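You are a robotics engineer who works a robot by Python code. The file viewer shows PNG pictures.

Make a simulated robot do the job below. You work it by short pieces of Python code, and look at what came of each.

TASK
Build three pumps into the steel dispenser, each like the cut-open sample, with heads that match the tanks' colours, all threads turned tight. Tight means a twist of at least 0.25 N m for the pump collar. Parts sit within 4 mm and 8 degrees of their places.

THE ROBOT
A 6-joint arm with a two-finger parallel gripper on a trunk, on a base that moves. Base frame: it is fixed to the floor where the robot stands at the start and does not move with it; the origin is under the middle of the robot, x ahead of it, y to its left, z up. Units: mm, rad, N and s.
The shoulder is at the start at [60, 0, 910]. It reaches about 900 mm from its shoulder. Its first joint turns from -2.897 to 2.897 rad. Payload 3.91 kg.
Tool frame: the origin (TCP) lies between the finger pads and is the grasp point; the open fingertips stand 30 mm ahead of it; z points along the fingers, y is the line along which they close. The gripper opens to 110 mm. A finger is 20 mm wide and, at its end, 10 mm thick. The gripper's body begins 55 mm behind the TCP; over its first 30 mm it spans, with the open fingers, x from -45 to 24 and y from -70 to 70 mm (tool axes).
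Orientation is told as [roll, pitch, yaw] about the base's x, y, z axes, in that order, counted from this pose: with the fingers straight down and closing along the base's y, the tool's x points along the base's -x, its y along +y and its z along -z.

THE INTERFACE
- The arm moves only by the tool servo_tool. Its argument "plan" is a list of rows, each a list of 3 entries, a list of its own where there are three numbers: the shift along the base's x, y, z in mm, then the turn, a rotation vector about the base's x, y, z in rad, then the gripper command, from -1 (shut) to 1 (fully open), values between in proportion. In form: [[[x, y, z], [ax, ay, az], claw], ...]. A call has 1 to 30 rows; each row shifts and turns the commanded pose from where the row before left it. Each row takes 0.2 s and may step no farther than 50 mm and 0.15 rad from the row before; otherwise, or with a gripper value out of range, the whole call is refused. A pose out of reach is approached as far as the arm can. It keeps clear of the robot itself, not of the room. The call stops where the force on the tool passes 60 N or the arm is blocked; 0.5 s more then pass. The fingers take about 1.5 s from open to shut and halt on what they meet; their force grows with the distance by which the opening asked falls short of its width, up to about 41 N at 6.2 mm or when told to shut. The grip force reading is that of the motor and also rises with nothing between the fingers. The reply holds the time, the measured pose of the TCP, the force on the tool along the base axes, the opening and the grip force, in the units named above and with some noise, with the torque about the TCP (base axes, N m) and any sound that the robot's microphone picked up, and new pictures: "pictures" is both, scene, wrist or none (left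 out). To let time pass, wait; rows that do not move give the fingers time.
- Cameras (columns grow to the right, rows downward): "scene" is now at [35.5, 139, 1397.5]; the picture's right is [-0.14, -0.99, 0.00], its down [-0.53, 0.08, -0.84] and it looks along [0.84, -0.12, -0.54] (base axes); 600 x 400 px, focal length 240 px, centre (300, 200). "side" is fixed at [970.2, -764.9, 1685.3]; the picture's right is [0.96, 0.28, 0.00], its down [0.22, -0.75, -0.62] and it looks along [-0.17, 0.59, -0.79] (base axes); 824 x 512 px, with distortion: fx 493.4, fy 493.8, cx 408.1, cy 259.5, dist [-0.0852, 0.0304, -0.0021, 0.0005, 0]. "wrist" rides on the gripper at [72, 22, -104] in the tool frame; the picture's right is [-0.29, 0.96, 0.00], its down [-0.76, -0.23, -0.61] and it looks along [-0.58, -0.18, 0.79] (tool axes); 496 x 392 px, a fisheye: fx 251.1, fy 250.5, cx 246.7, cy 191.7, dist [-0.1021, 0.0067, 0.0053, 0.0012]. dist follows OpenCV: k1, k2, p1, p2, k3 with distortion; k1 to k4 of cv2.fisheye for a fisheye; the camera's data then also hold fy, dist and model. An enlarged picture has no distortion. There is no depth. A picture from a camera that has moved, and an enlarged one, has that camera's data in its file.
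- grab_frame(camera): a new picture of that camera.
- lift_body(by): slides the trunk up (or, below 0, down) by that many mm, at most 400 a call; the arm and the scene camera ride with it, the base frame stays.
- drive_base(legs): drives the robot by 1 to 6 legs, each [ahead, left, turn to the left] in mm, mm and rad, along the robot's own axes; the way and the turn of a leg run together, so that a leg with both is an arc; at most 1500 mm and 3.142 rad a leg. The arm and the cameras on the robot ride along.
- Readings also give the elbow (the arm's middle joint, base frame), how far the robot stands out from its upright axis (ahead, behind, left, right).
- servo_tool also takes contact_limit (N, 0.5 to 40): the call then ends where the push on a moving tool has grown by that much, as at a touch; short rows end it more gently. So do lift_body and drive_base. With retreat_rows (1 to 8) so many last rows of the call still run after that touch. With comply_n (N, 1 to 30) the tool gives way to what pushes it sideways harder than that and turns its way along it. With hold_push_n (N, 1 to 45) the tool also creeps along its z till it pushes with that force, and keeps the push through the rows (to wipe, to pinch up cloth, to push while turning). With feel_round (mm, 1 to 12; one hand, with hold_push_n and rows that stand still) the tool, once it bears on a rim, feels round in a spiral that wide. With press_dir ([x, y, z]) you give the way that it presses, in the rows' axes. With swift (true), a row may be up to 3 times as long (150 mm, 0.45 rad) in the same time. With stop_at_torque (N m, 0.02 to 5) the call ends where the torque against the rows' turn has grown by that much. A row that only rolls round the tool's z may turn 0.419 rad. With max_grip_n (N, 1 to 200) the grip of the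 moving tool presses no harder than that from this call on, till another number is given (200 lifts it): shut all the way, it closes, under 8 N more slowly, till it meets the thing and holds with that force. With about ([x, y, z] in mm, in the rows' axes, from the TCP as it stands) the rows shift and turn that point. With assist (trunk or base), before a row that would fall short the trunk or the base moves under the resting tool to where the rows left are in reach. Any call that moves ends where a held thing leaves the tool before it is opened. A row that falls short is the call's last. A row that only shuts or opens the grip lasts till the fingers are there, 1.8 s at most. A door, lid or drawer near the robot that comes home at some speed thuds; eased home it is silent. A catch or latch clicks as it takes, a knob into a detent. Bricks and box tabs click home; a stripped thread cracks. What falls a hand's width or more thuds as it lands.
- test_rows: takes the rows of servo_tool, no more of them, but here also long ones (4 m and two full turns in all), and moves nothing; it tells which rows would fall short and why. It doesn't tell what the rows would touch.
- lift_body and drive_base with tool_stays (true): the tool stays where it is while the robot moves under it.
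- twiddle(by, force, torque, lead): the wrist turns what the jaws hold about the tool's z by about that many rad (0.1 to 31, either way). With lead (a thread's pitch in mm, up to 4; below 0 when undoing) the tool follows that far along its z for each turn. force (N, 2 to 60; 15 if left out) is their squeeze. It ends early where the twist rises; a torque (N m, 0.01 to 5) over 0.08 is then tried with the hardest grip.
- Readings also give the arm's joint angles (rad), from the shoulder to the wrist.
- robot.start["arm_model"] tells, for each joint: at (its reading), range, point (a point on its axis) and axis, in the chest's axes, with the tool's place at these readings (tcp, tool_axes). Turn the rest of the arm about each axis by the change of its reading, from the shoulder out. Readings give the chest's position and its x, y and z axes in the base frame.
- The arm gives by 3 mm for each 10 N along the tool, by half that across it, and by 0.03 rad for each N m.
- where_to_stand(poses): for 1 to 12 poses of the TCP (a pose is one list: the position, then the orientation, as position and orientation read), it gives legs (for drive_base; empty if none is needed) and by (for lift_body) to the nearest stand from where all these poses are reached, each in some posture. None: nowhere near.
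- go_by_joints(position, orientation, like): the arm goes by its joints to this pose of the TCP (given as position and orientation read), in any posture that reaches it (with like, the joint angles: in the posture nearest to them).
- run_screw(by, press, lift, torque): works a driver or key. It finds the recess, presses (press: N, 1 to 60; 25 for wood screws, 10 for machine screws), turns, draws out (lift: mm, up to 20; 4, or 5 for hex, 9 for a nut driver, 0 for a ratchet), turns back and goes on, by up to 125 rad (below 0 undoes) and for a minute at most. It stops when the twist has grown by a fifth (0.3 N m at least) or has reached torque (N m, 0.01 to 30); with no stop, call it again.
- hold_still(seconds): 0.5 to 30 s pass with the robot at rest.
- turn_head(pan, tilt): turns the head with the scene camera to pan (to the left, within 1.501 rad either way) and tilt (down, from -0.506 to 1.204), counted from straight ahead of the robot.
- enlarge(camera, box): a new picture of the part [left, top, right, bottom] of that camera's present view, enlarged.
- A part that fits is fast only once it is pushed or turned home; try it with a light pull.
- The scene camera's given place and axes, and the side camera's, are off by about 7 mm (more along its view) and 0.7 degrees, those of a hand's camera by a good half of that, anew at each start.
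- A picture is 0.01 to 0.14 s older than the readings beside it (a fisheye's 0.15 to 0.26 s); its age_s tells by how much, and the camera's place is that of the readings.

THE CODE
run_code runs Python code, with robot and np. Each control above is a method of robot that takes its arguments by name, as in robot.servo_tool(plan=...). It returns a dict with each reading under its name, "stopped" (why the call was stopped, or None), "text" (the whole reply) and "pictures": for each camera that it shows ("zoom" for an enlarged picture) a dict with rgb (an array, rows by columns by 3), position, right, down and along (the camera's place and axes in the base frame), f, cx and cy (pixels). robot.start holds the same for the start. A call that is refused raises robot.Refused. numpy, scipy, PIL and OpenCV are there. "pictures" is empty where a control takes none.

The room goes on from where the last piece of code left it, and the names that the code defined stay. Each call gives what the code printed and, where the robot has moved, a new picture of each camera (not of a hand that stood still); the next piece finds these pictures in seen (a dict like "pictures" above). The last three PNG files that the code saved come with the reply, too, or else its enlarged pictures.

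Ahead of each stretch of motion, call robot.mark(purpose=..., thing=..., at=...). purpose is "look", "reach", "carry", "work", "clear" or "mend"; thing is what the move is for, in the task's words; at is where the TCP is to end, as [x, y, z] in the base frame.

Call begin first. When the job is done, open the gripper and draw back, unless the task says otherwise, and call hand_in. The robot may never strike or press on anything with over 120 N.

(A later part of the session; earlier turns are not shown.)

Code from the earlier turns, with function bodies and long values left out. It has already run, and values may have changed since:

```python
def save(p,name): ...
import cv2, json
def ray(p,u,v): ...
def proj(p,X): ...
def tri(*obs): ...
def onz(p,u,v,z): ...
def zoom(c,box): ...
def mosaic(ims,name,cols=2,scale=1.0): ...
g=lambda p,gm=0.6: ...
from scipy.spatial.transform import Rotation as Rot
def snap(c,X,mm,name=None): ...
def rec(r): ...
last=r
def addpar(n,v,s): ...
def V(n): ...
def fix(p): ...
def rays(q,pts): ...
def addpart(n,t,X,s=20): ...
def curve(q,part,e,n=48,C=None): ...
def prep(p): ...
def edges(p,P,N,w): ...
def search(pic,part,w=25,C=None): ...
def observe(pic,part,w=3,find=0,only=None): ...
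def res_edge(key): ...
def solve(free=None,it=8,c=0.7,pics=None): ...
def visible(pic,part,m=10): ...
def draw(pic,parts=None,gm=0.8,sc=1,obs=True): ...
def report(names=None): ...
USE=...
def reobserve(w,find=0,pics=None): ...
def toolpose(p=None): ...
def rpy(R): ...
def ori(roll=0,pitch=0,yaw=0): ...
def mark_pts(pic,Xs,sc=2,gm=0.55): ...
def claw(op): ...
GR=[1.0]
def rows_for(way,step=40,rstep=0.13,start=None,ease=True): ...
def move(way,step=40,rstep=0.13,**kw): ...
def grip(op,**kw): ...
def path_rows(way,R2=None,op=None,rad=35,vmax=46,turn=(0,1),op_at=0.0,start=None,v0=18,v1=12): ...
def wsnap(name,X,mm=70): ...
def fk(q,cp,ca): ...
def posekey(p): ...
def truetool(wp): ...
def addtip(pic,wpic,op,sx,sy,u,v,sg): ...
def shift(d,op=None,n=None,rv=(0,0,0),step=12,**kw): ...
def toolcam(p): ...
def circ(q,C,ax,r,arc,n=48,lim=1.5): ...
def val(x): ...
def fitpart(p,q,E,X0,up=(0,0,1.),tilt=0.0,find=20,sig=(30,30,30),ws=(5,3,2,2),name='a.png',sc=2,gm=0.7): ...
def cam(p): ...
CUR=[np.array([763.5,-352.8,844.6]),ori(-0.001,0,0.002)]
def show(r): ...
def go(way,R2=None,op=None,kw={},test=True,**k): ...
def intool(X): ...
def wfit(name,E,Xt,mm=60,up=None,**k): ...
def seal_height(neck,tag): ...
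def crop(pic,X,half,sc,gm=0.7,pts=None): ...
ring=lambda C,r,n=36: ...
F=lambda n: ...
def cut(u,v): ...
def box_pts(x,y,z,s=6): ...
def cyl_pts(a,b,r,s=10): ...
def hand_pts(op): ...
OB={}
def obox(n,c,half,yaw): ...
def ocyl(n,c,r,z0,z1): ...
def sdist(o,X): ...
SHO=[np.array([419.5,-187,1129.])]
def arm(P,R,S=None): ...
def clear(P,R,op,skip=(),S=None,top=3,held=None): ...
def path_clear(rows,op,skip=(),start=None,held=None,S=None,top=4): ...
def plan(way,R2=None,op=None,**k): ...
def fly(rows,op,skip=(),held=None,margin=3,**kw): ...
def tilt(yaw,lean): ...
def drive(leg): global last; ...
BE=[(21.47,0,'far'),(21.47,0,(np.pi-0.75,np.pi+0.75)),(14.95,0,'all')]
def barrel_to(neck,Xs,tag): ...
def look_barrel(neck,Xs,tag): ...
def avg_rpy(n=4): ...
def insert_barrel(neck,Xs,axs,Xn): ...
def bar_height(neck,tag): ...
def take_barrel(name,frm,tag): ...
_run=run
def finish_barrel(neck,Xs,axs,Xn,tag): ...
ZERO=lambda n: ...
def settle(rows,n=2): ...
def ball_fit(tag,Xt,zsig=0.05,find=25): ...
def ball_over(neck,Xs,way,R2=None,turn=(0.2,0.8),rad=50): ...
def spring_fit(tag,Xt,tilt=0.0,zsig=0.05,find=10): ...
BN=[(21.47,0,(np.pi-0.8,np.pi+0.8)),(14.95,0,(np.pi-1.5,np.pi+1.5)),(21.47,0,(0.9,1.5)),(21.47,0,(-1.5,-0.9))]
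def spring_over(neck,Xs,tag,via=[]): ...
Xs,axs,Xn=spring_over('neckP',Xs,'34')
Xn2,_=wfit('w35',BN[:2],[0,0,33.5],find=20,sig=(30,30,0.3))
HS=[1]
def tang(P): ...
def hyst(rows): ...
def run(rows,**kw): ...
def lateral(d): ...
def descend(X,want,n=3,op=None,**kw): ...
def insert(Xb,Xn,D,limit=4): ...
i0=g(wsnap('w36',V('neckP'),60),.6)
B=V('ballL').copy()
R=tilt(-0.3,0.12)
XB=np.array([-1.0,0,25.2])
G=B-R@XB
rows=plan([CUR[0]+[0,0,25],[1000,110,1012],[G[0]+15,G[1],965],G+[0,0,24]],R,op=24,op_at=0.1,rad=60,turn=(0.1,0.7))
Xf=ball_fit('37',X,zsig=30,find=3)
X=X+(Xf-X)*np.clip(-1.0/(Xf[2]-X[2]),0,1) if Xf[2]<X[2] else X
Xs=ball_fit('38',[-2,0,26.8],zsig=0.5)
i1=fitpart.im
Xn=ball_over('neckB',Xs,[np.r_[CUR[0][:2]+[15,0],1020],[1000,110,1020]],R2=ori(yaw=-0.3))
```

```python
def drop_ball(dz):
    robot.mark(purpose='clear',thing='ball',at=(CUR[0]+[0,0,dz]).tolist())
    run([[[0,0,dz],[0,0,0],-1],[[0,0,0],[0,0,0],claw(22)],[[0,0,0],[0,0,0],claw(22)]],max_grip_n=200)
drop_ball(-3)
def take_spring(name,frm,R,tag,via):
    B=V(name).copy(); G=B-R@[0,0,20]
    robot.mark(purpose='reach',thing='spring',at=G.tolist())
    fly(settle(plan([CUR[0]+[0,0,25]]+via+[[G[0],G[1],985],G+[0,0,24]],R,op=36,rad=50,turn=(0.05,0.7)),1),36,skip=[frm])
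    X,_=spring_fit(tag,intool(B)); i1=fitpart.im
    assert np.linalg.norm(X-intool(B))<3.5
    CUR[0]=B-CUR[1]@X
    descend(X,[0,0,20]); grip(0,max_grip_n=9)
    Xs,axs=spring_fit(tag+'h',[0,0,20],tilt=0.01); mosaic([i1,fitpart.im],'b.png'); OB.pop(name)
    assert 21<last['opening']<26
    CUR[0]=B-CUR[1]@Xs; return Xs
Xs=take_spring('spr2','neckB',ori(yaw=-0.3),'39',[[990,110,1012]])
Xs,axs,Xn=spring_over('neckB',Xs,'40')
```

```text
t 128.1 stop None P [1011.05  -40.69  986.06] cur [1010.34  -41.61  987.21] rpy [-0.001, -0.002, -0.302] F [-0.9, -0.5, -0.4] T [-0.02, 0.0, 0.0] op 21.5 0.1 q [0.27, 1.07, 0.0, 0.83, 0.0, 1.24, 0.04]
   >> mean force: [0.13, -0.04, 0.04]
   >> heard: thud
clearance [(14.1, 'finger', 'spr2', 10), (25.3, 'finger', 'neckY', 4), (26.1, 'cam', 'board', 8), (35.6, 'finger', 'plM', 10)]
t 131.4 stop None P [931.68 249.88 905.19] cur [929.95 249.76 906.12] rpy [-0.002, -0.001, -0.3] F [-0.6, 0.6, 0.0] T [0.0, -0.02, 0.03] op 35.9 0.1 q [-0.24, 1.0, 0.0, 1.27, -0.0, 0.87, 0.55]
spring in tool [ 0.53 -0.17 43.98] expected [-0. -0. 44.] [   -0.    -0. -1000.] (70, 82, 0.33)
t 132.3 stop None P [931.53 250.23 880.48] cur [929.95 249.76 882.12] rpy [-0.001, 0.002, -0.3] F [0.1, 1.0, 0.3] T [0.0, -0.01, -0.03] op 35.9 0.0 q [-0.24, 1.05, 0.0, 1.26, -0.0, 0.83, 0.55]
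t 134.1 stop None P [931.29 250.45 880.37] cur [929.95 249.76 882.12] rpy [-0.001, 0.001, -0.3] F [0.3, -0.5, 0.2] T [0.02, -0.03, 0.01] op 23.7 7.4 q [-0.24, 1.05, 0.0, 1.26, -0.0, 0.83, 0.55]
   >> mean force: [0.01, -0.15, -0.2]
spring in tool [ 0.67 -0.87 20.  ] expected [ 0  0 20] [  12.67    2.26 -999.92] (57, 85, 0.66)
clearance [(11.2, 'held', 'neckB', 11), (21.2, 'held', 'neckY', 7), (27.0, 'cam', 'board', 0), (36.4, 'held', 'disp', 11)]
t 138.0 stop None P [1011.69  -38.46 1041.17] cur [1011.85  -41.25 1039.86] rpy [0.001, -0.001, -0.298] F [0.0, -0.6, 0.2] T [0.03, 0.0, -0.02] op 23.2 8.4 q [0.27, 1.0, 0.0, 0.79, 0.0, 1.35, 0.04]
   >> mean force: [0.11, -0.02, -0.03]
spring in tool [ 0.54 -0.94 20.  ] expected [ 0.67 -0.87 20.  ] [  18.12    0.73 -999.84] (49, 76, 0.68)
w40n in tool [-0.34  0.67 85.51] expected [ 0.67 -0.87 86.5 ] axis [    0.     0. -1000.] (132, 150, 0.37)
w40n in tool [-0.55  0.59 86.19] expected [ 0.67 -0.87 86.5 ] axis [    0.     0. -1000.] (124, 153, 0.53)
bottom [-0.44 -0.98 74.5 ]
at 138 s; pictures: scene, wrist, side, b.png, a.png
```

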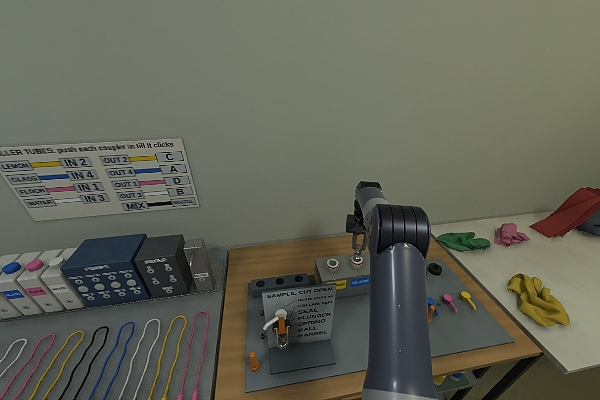

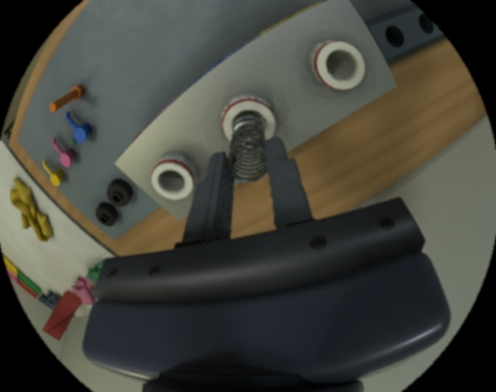

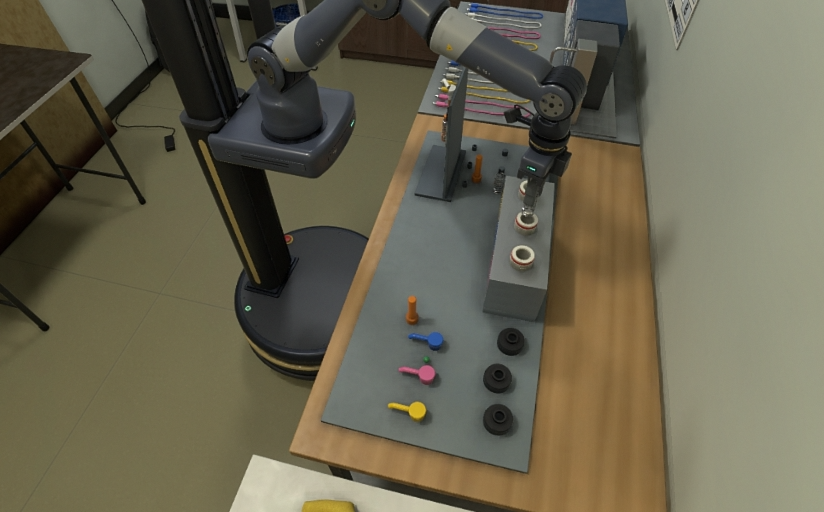

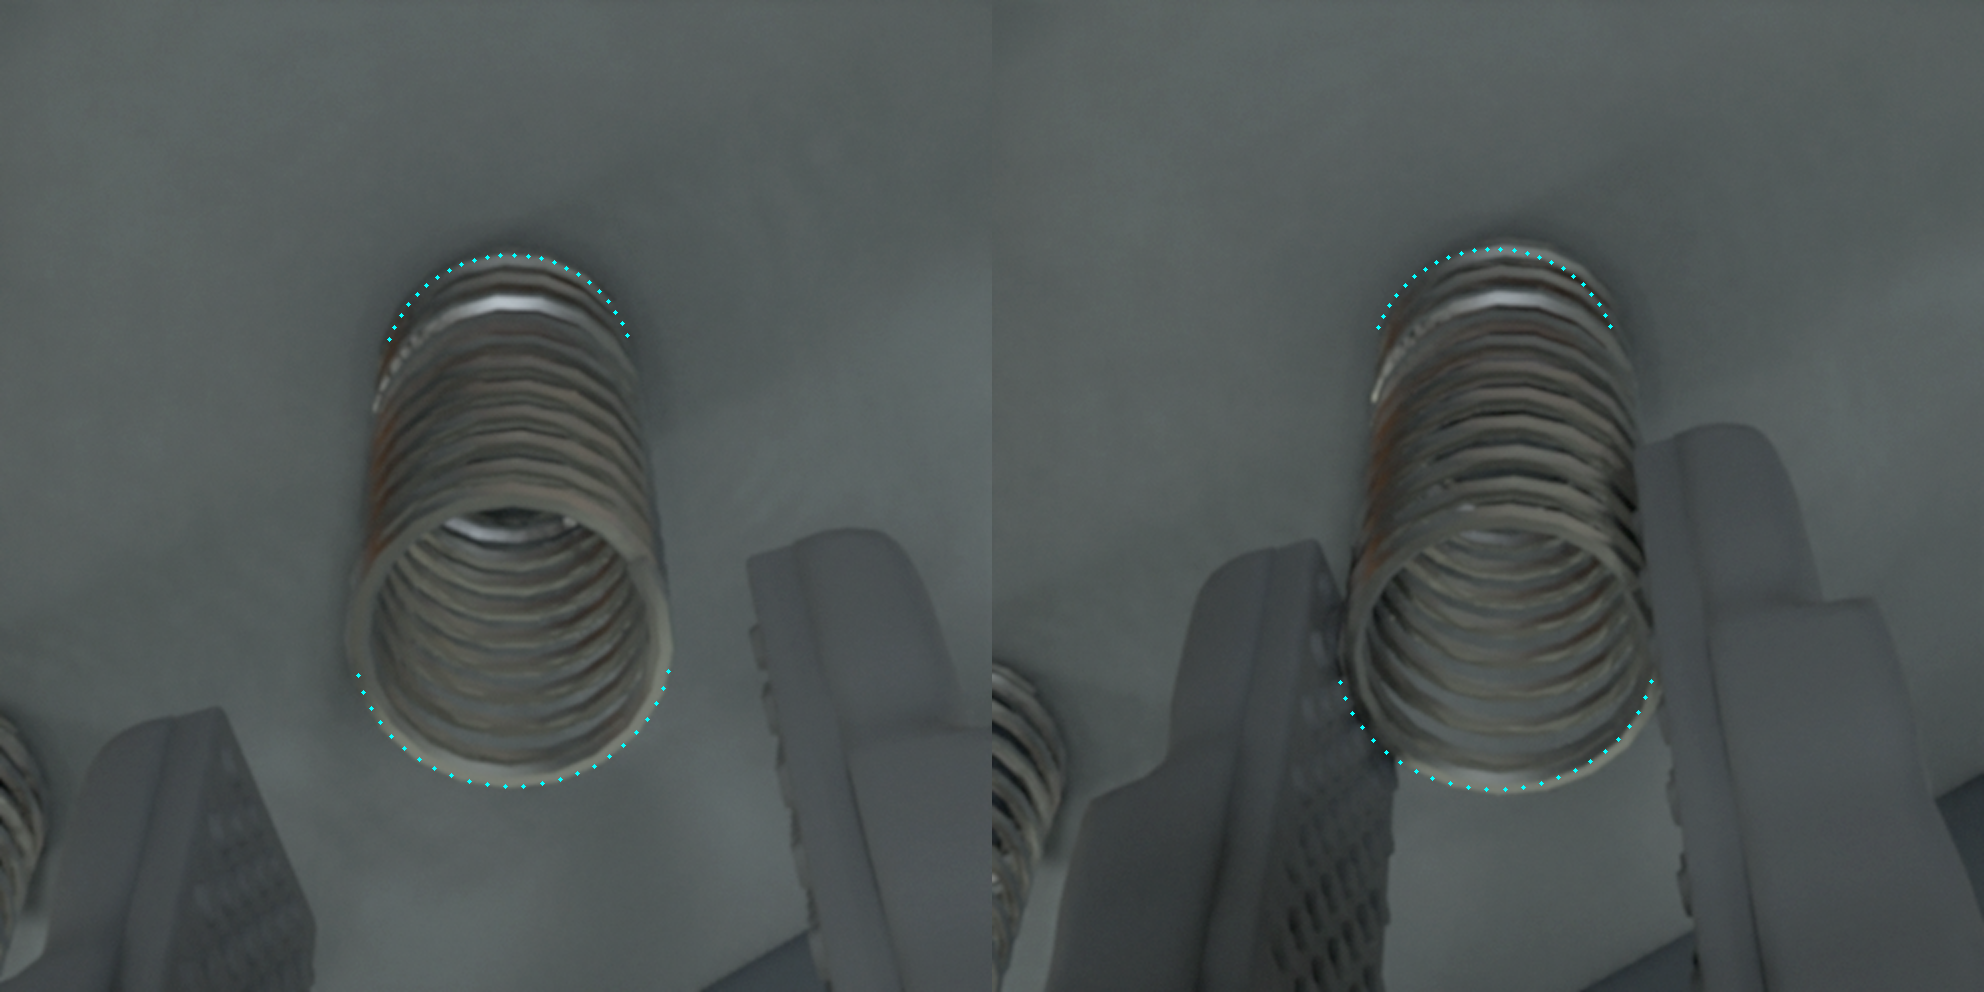

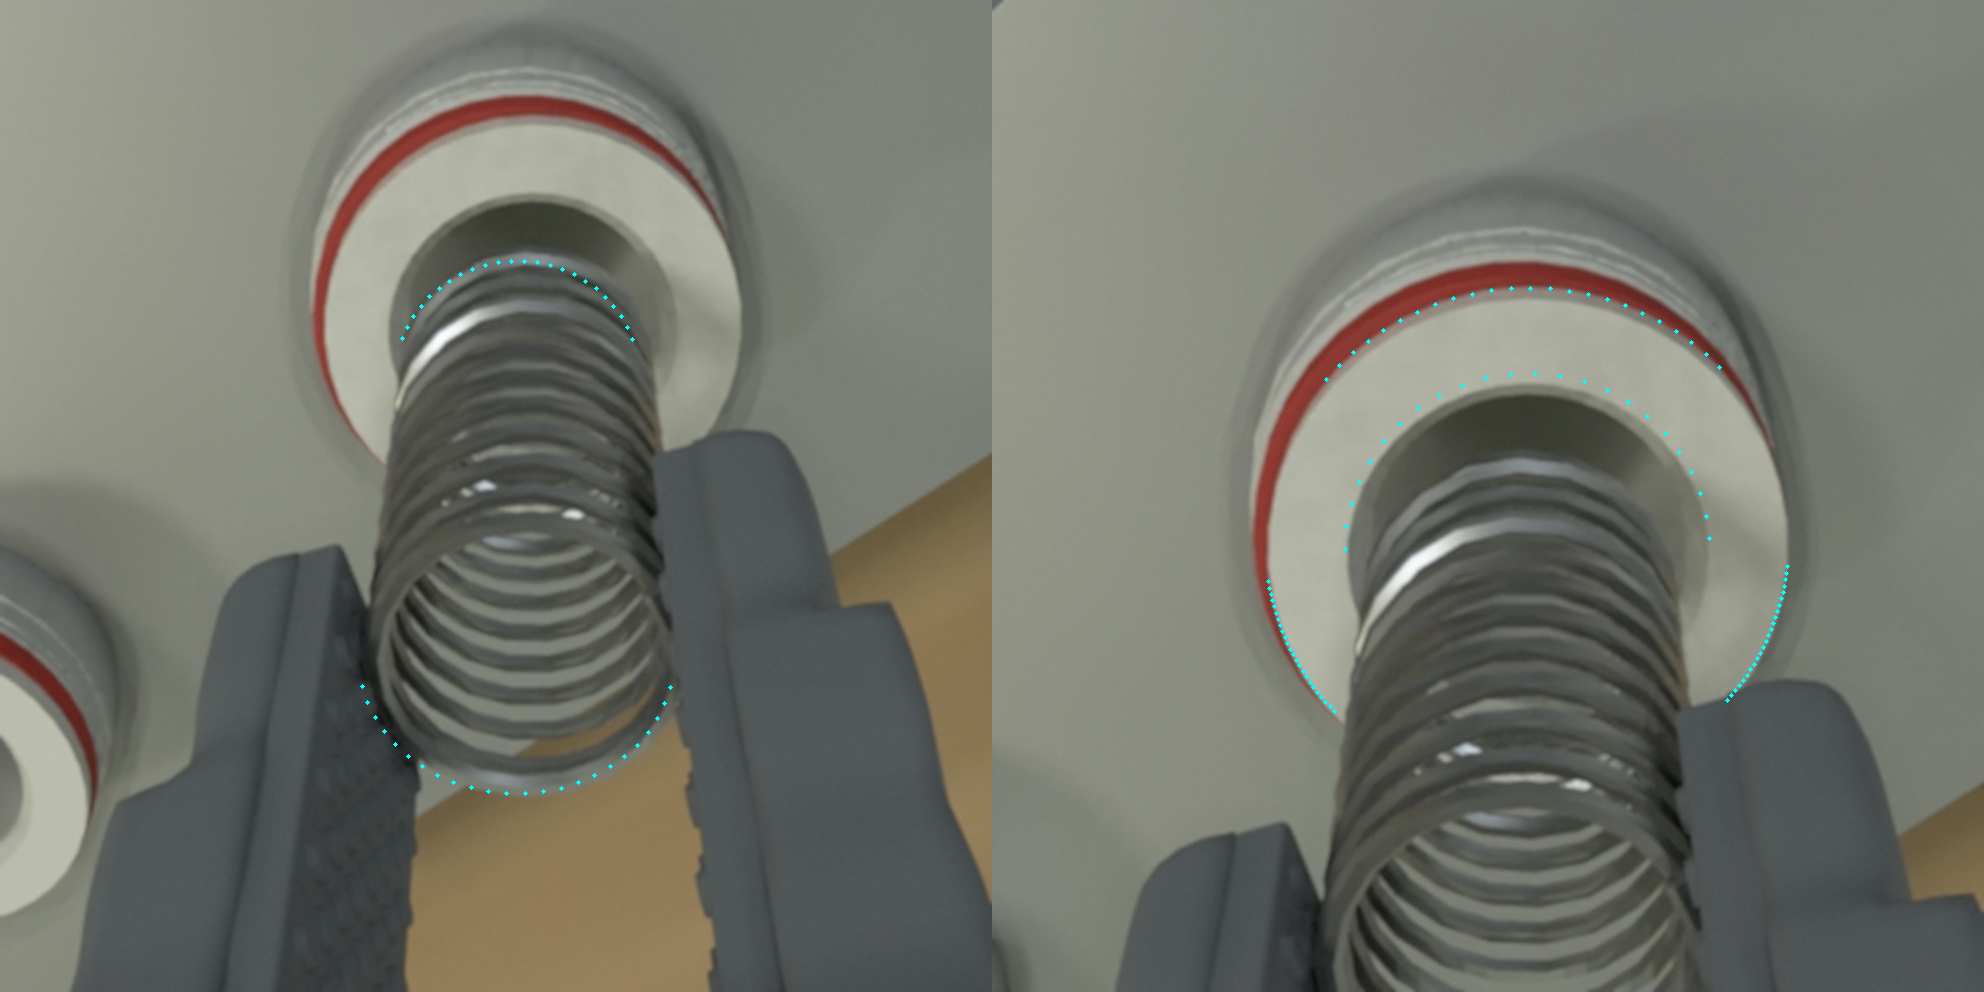

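```python
Xn,_=wfit('w40n',BN,[-1.45,0.3,86.5],find=0,ws=(1.5,1.5,1.5)); i1=fitpart.im
assert fitpart.q[2]<0.3
CUR[0]=V('neckB')+[1,0,7.4]-CUR[1]@Xn
r=insert(np.array([0.1,-0.3,74.5]),Xn,Xn[2]-33.5)
assert not r['stopped']
robot.mark(purpose='clear',thing='spring',at=CUR[0].tolist())
run([[[0,0,0],[0,0,0],claw(32)]]*2,max_grip_n=200)
Xn2,_=wfit('w41',BE,[0,0,33.5],find=15); mosaic([i1,fitpart.im],'a.png')
B=V('ballR').copy()
for yaw in (-1.3,-1.45,-1.57):
    R=ori(yaw=yaw); print(yaw,clear(B-R@[0,0,26.5],R,22,skip=['ballR'],top=4),arm(B-R@[0,0,26.5],R)[2])
```

```text
w40n in tool [-1.73  0.32 87.37] expected [-1.45  0.3  86.5 ] axis [   -0.    -0. -1000.] (184, 185, 0.14)
offset [1.93 0.05] commanded [ 1.79 -0.49]
t 140.5 stop None P [1011.22  -39.13  985.76] cur [1011.99  -42.17  986.86] rpy [-0.001, 0.001, -0.301] F [0.9, 0.1, -1.7] T [0.01, -0.04, -0.01] op 23.2 7.3 q [0.27, 1.07, 0.0, 0.83, 0.0, 1.24, 0.04]
t 141.3 stop None P [1011.89  -39.24  987.31] cur [1011.99  -42.17  986.86] rpy [-0.001, 0.0, -0.3] F [1.3, 0.1, -0.4] T [0.02, -0.03, -0.05] op 31.6 0.0 q [0.27, 1.07, 0.0, 0.83, 0.0, 1.24, 0.04]
   >> mean force: [0.02, 0.47, -0.14]
w41 in tool [ 0.43 -0.76 33.62] expected [ 0.   0.  33.5] axis [   -0.    -0. -1000.] (113, 115, 0.15)
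-1.3 [(8.9, 'finger', 'headB'), (10.4, 'finger', 'headPs'), (11.7, 'finger', 'headP'), (21.4, 'finger', 'headBs')] 652.5949237899418
-1.45 [(10.6, 'finger', 'headP'), (10.9, 'finger', 'headB'), (13.9, 'finger', 'headPs'), (21.4, 'finger', 'headBs')] 652.5949237899418
-1.57 [(9.1, 'finger', 'headP'), (12.4, 'finger', 'headB'), (17.0, 'finger', 'headPs'), (20.0, 'finger', 'headBs')] 652.5949237899418
at 141 s; pictures: scene, wrist, side, a.png
```

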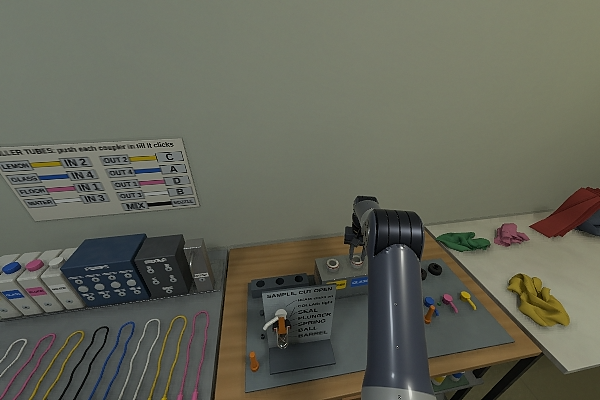

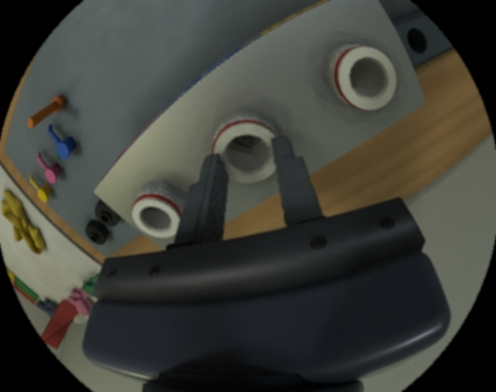

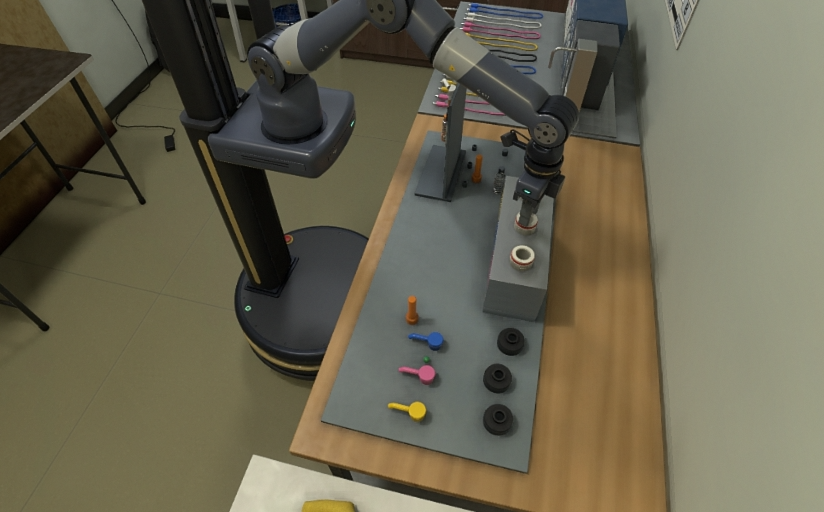

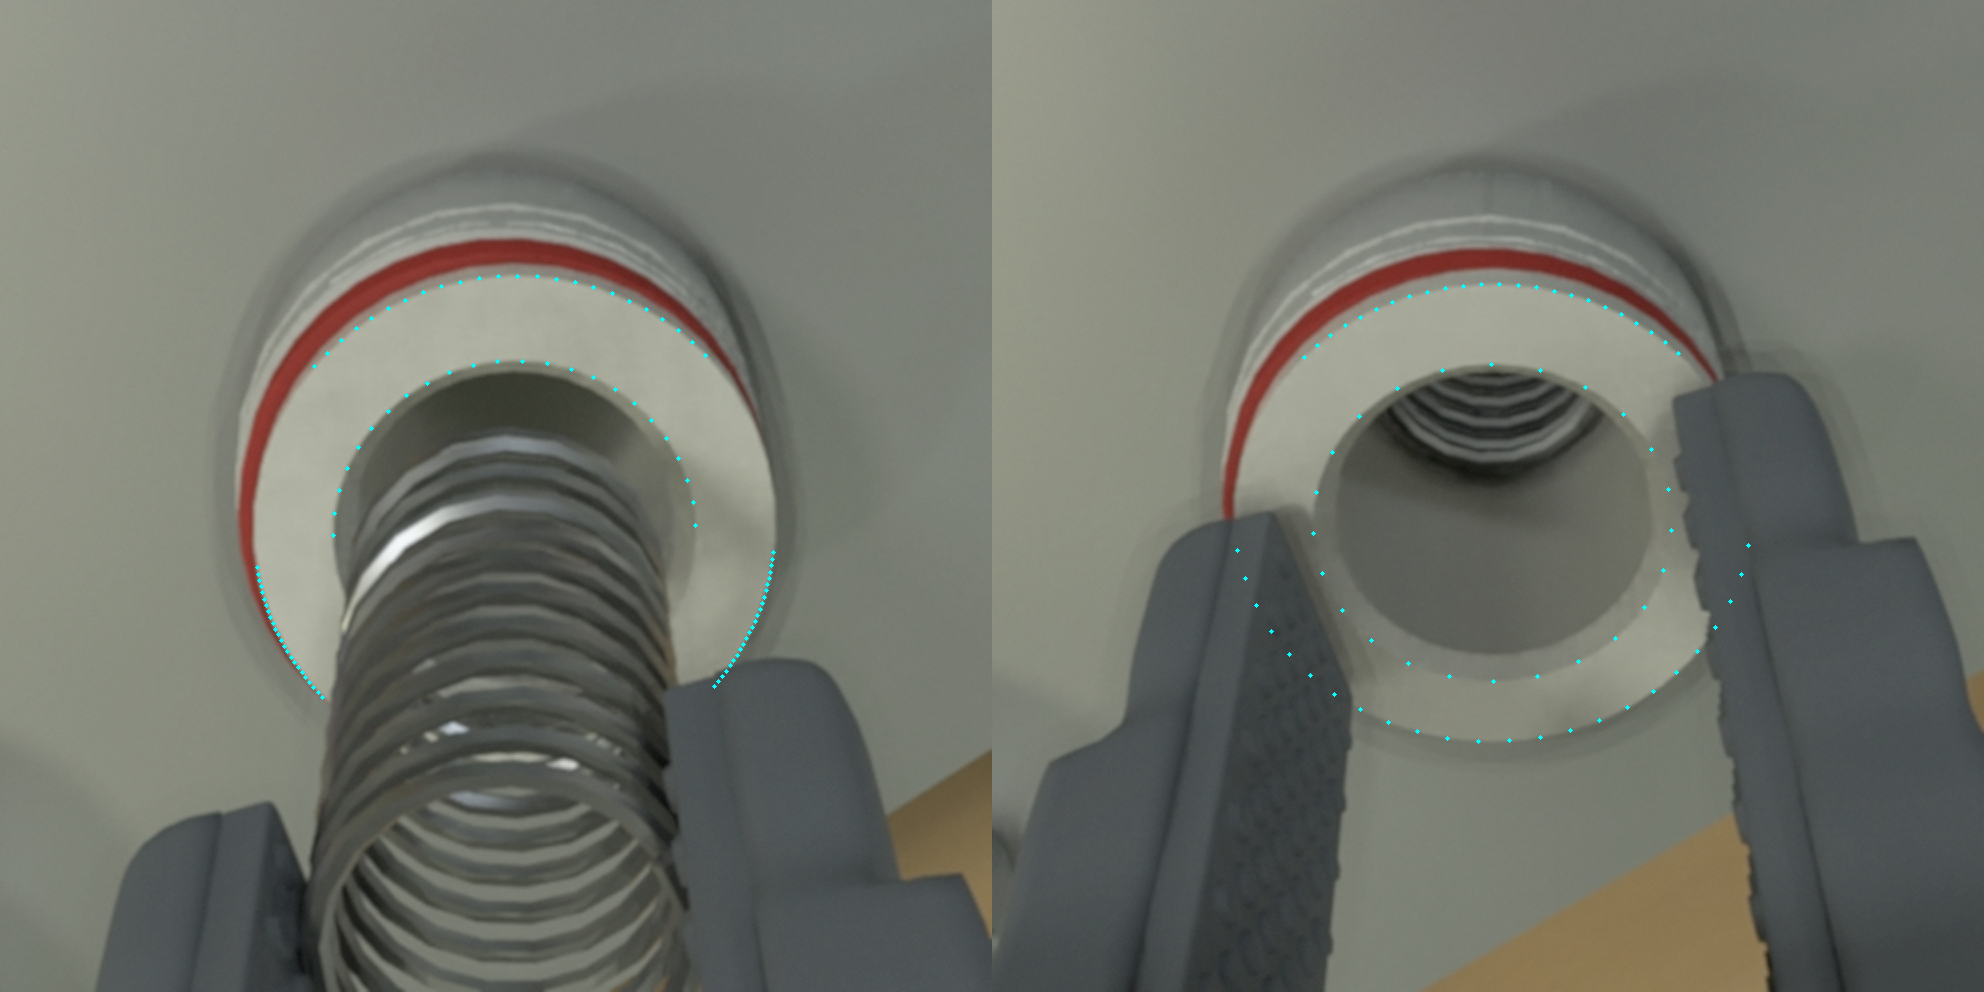

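```python
CUR[0]=V('neckB')+[0.7,0,7.4]-CUR[1]@Xn2
R=ori(yaw=-1.45); G=B-R@[0,0,26.5]
robot.mark(purpose='reach',thing='ball',at=G.tolist())
rows=plan([CUR[0]+[0,0,25],[G[0],G[1],985],G+[0,0,32]],R,op=23,op_at=0.1,rad=70,turn=(0.03,0.75))
fly(settle(rows,1),30,skip=['neckB'])
X=ball_fit('42',intool(B),find=35); i1=fitpart.im; Xf=ball_fit('42',X,zsig=30,find=3)
HE=[('head_R',0,'far')]
Xh,_=wfit('w42h',HE,intool(V('headP')),find=15,sig=(30,30,.05)); mosaic([i1,fitpart.im],'a.png')
```

```text
clearance [(14.0, 'finger', 'headB', 12), (14.5, 'finger', 'headP', 12), (17.0, 'finger', 'headPs', 12), (17.6, 'finger', 'neckP', 3)]
t 144.5 stop None P [ 882.14 -334.92  872.67] cur [ 880.61 -335.03  873.15] rpy [0.002, -0.004, -1.452] F [0.2, -0.4, -0.9] T [-0.02, -0.01, 0.02] op 22.5 0.0 q [0.78, 1.36, 0.0, 0.61, -0.0, 1.17, 0.68]
w42 in tool [ 0.07 -1.22 58.5 ] expected [ 0.  -0.  58.5] axis [   -0.     0. -1000.] (31, 41, 0.24)
w42 in tool [-1.7  -1.66 62.68] expected [ 0.07 -1.22 58.5 ] axis [   -0.     0. -1000.] (39, 48, 0.29)
w42h in tool [-36.58   4.08  38.97] expected [-36.57   4.91  38.97] axis [    0.    -0. -1000.] (23, 24, 0.11)
at 144 s; pictures: scene, wrist, side, a.png
```

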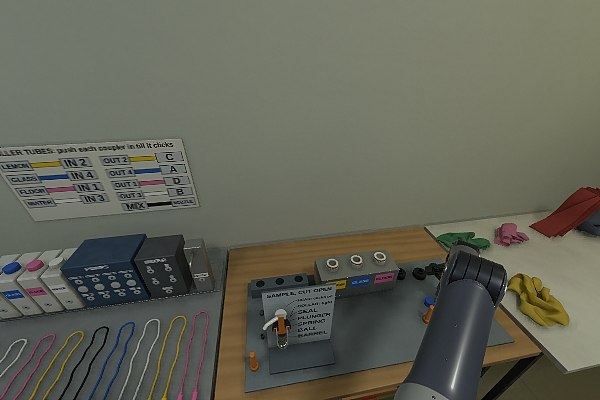

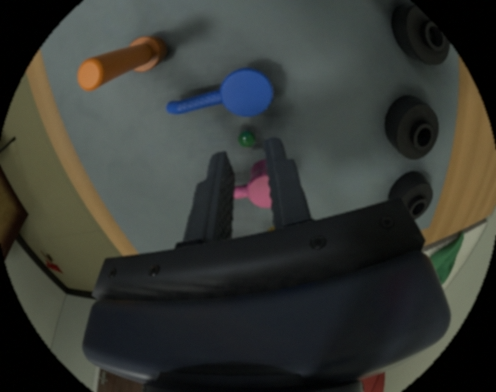

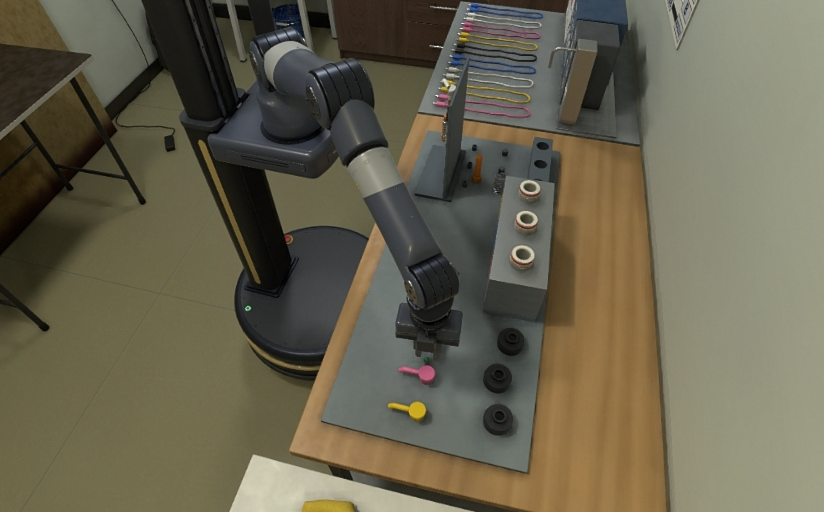

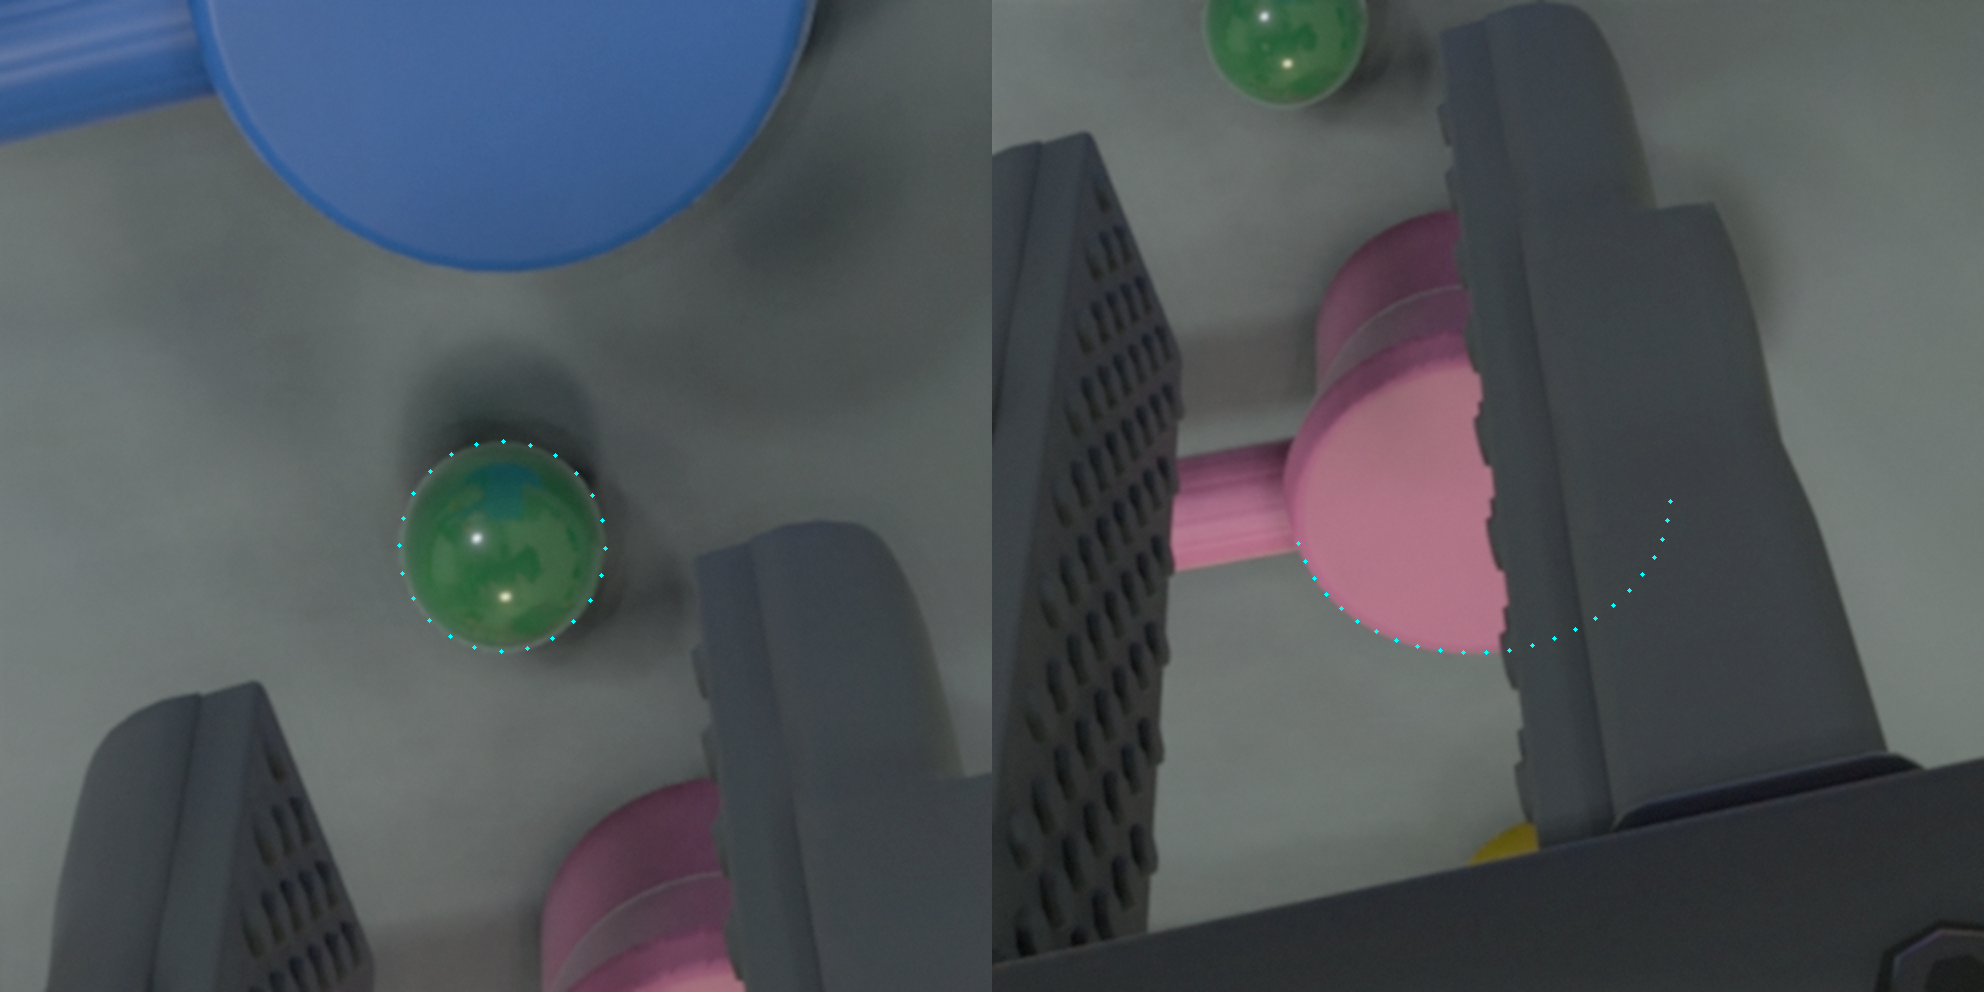

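```python
for n in ['headB','col1','col2','col3']:
    wsnap('w42_'+n,V(n),70); USE['w42_'+n]=[n]; observe('w42_'+n,n,3,20)
wsnap('w42_pl',V('plR')-[0,0,35],70)
CUR[0]=B-CUR[1]@X
descend(X,[0,0,26.5],contact_limit=4); grip(0,max_grip_n=9)
Xs=ball_fit('43',[0,0,26.5],zsig=0.5); i1=fitpart.im; OB.pop('ballR')
assert 10<last['opening']<14
Xn=ball_over('neckY',Xs,[np.r_[CUR[0][:2],1020]],R2=ori(yaw=-0.55),rad=90,turn=(0.15,0.9))
mosaic([i1,fitpart.im],'a.png')
```

```text
t 146.2 stop None P [ 881.64 -335.57  840.76] cur [ 880.61 -335.03  841.15] rpy [0.001, -0.004, -1.453] F [0.2, 0.5, -0.2] T [-0.03, 0.0, 0.01] op 22.5 0.1 q [0.78, 1.41, 0.0, 0.6, 0.0, 1.13, 0.68]
t 147.4 stop None P [ 880.85 -335.03  840.29] cur [ 880.61 -335.03  841.15] rpy [-0.003, 0.001, -1.452] F [0.2, 0.3, -0.4] T [-0.01, -0.01, 0.02] op 12.2 5.9 q [0.78, 1.42, 0.0, 0.58, -0.0, 1.14, 0.68]
   >> mean force: [-0.13, -0.13, 0.17]
w43 in tool [-0.66 -0.16 25.89] expected [ 0.   0.  26.5] axis [   -0.     0. -1000.] (32, 35, 0.33)
clearance [(3.7, 'finger', 'neckY', 14), (10.8, 'finger', 'headP', 0), (11.7, 'finger', 'headB', 0), (15.5, 'finger', 'headPs', 0)]
t 150.9 stop None P [1004.12   50.72  984.97] cur [1005.53   53.26  988.75] rpy [-0.002, 0.001, -0.55] F [0.0, -0.9, 0.0] T [-0.03, 0.02, -0.01] op 12.2 5.7 q [0.12, 1.0, 0.0, 0.96, -0.0, 1.17, 0.44]
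wb in tool [ 1.    3.1  35.38] expected [-0.66 -0.16 35.39] axis [   -0.    -0. -1000.] (52, 61, 0.17)
at 151 s; pictures: scene, wrist, side, a.png
```

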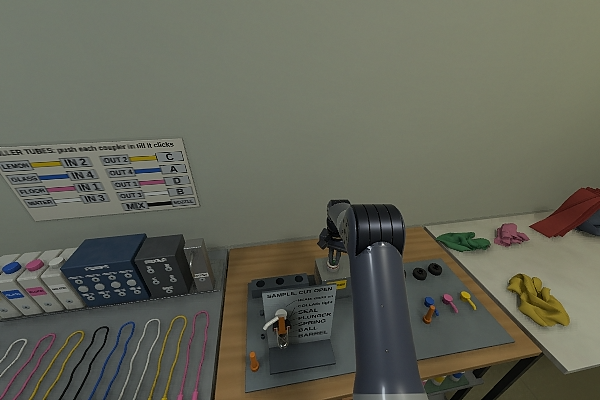

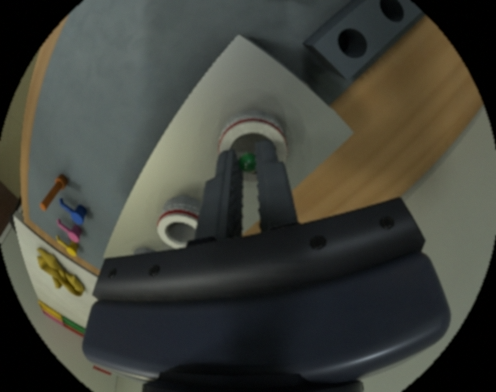

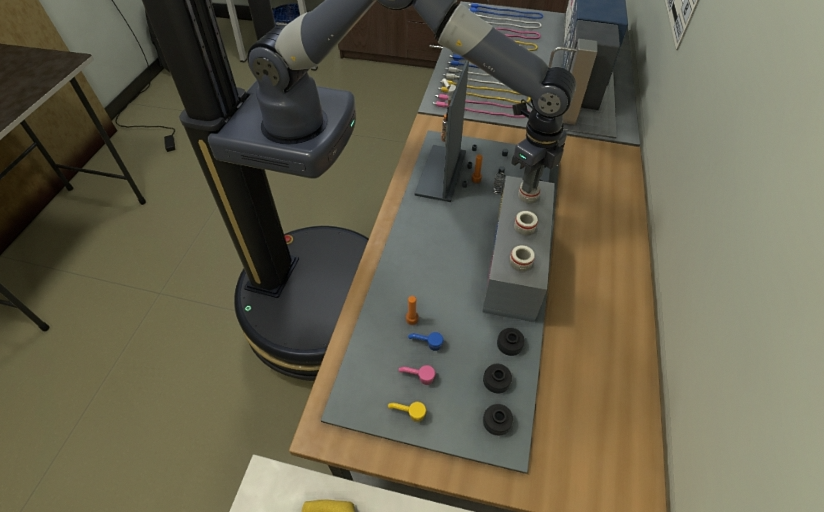

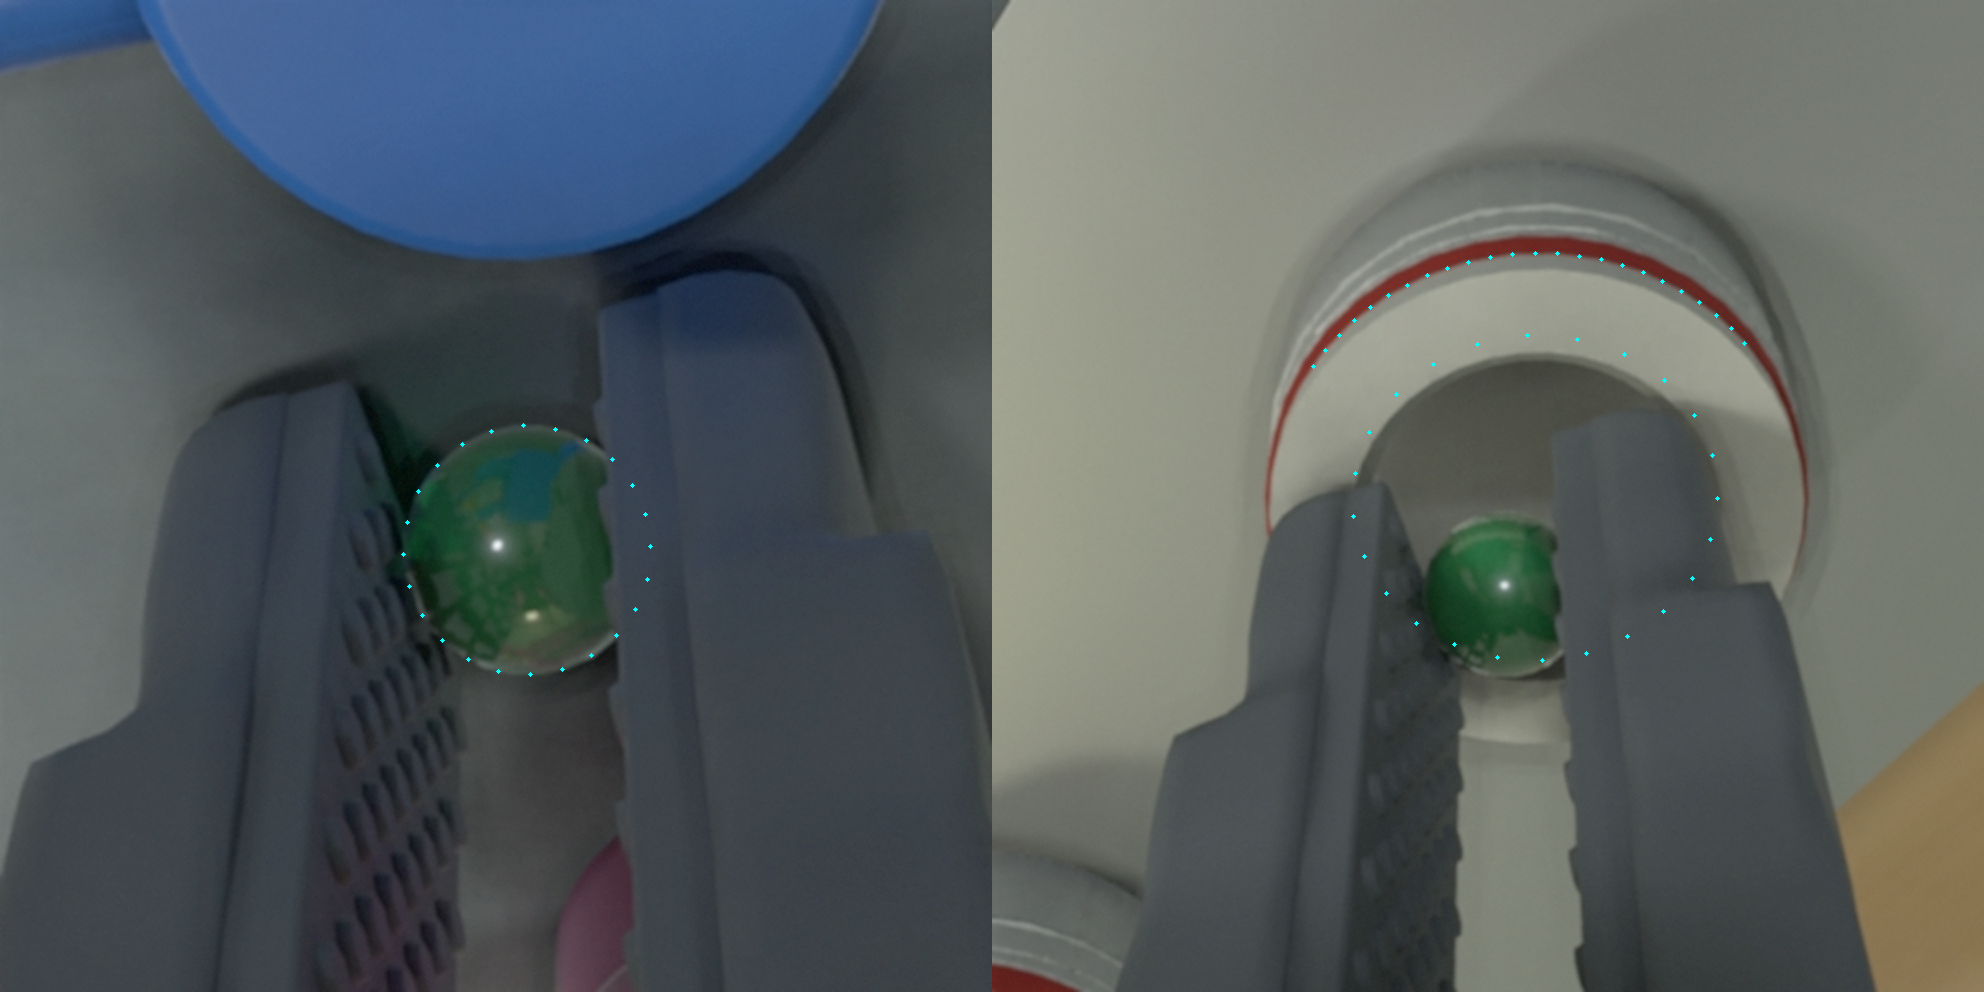

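```python
Xn,_=wfit('w44',[(21.47,0,(np.pi-0.9,np.pi+0.9)),(14.95,0,(np.pi-1.3,np.pi+0.5)),(14.95,0,(-0.15,0.15)),(21.47,0,(-0.1,0.1))],[-0.4,3.1,35.0],find=0,ws=(2,2,1.5)); mosaic([fitpart.im],'c.png',cols=1)
CUR[0]=V('neckY')+[-0.6,0.5,7.4]-CUR[1]@Xn
d=lateral(CUR[1]@(Xn-Xs))
robot.mark(purpose='clear',thing='ball',at=(CUR[0]+d).tolist())
run([[d.tolist(),[0,0,0],-1],[[0,0,0],[0,0,0],-1],[[0,0,0],[0,0,0],claw(22)],[[0,0,0],[0,0,0],claw(22)]],max_grip_n=200)
Xs=take_spring('spr1','neckY',ori(yaw=-0.55),'45',[])
Xs=np.array([Xs[0],-0.2,20.])
Xs,axs,Xn=spring_over('neckY',Xs,'46')
```

```text
w44 in tool [ 0.99  3.08 32.25] expected [-0.4  3.1 35. ] axis [   -0.    -0. -1000.] (176, 176, 0.12)
t 152.0 stop None P [1004.98   55.4   986.27] cur [1004.93   53.76  985.62] rpy [-0.003, 0.001, -0.549] F [0.2, -0.8, 0.2] T [0.02, -0.03, 0.02] op 22.0 0.0 q [0.11, 1.0, 0.0, 0.96, -0.0, 1.18, 0.44]
   >> mean force: [0.11, -0.08, 0.13]
   >> heard: thud
clearance [(14.1, 'finger', 'spr1', 6), (30.9, 'finger', 'disp', 3), (38.4, 'cam', 'board', 5), (41.7, 'body', 'disp', 6)]
t 154.0 stop None P [933.76 177.47 908.58] cur [932.59 174.75 906.12] rpy [-0.006, 0.003, -0.55] F [-0.5, -0.1, 0.8] T [-0.01, 0.01, 0.01] op 35.7 0.0 q [-0.11, 0.98, 0.0, 1.31, -0.0, 0.86, 0.66]
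spring in tool [ 0.09 -0.33 44.  ] expected [ 0.  0. 44.] [    0.     0. -1000.] (22, 43, 0.98)
t 154.8 stop None P [933.86 177.   884.06] cur [932.57 174.96 882.12] rpy [-0.004, 0.005, -0.549] F [0.1, 0.7, -0.1] T [0.02, 0.0, -0.01] op 35.7 0.1 q [-0.11, 1.03, 0.0, 1.31, -0.0, 0.81, 0.66]
t 156.2 stop None P [934.01 178.45 885.6 ] cur [932.57 174.96 882.12] rpy [-0.003, 0.001, -0.548] F [-0.6, 0.3, 0.8] T [-0.03, 0.04, 0.0] op 23.9 9.5 q [-0.11, 1.02, 0.0, 1.31, 0.0, 0.81, 0.66]
   >> mean force: [-0.12, 0.0, -0.02]
spring in tool [ 0.77  1.01 20.01] expected [ 0  0 20] [  15.44    5.67 -999.86] (49, 66, 0.57)
clearance [(11.2, 'held', 'neckY', 8), (30.8, 'body', 'disp', 0), (36.4, 'held', 'disp', 8), (38.5, 'cam', 'board', 0)]
t 158.7 stop None P [1007.99   58.3  1041.26] cur [1006.77   52.55 1039.87] rpy [-0.001, 0.001, -0.547] F [-0.6, -0.3, -0.8] T [-0.04, -0.01, -0.01] op 23.9 10.0 q [0.11, 0.94, 0.0, 0.9, 0.0, 1.3, 0.45]
   >> mean force: [0.08, -0.31, -0.69]
spring in tool [ 1.22  0.05 20.  ] expected [ 0.77 -0.2  20.  ] [  42.24    2.23 -999.1 ] (73, 85, 0.35)
w46n in tool [ 0.84 -3.23 87.32] expected [ 0.77 -0.2  86.5 ] axis [    0.     0. -1000.] (134, 150, 0.41)
w46n in tool [ 1.02 -3.18 86.78] expected [ 0.77 -0.2  86.5 ] axis [   -0.    -0. -1000.] (121, 146, 0.47)
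bottom [-1.08 -0.07 74.45]
at 159 s; pictures: scene, wrist, side, c.png, b.png, a.png
```

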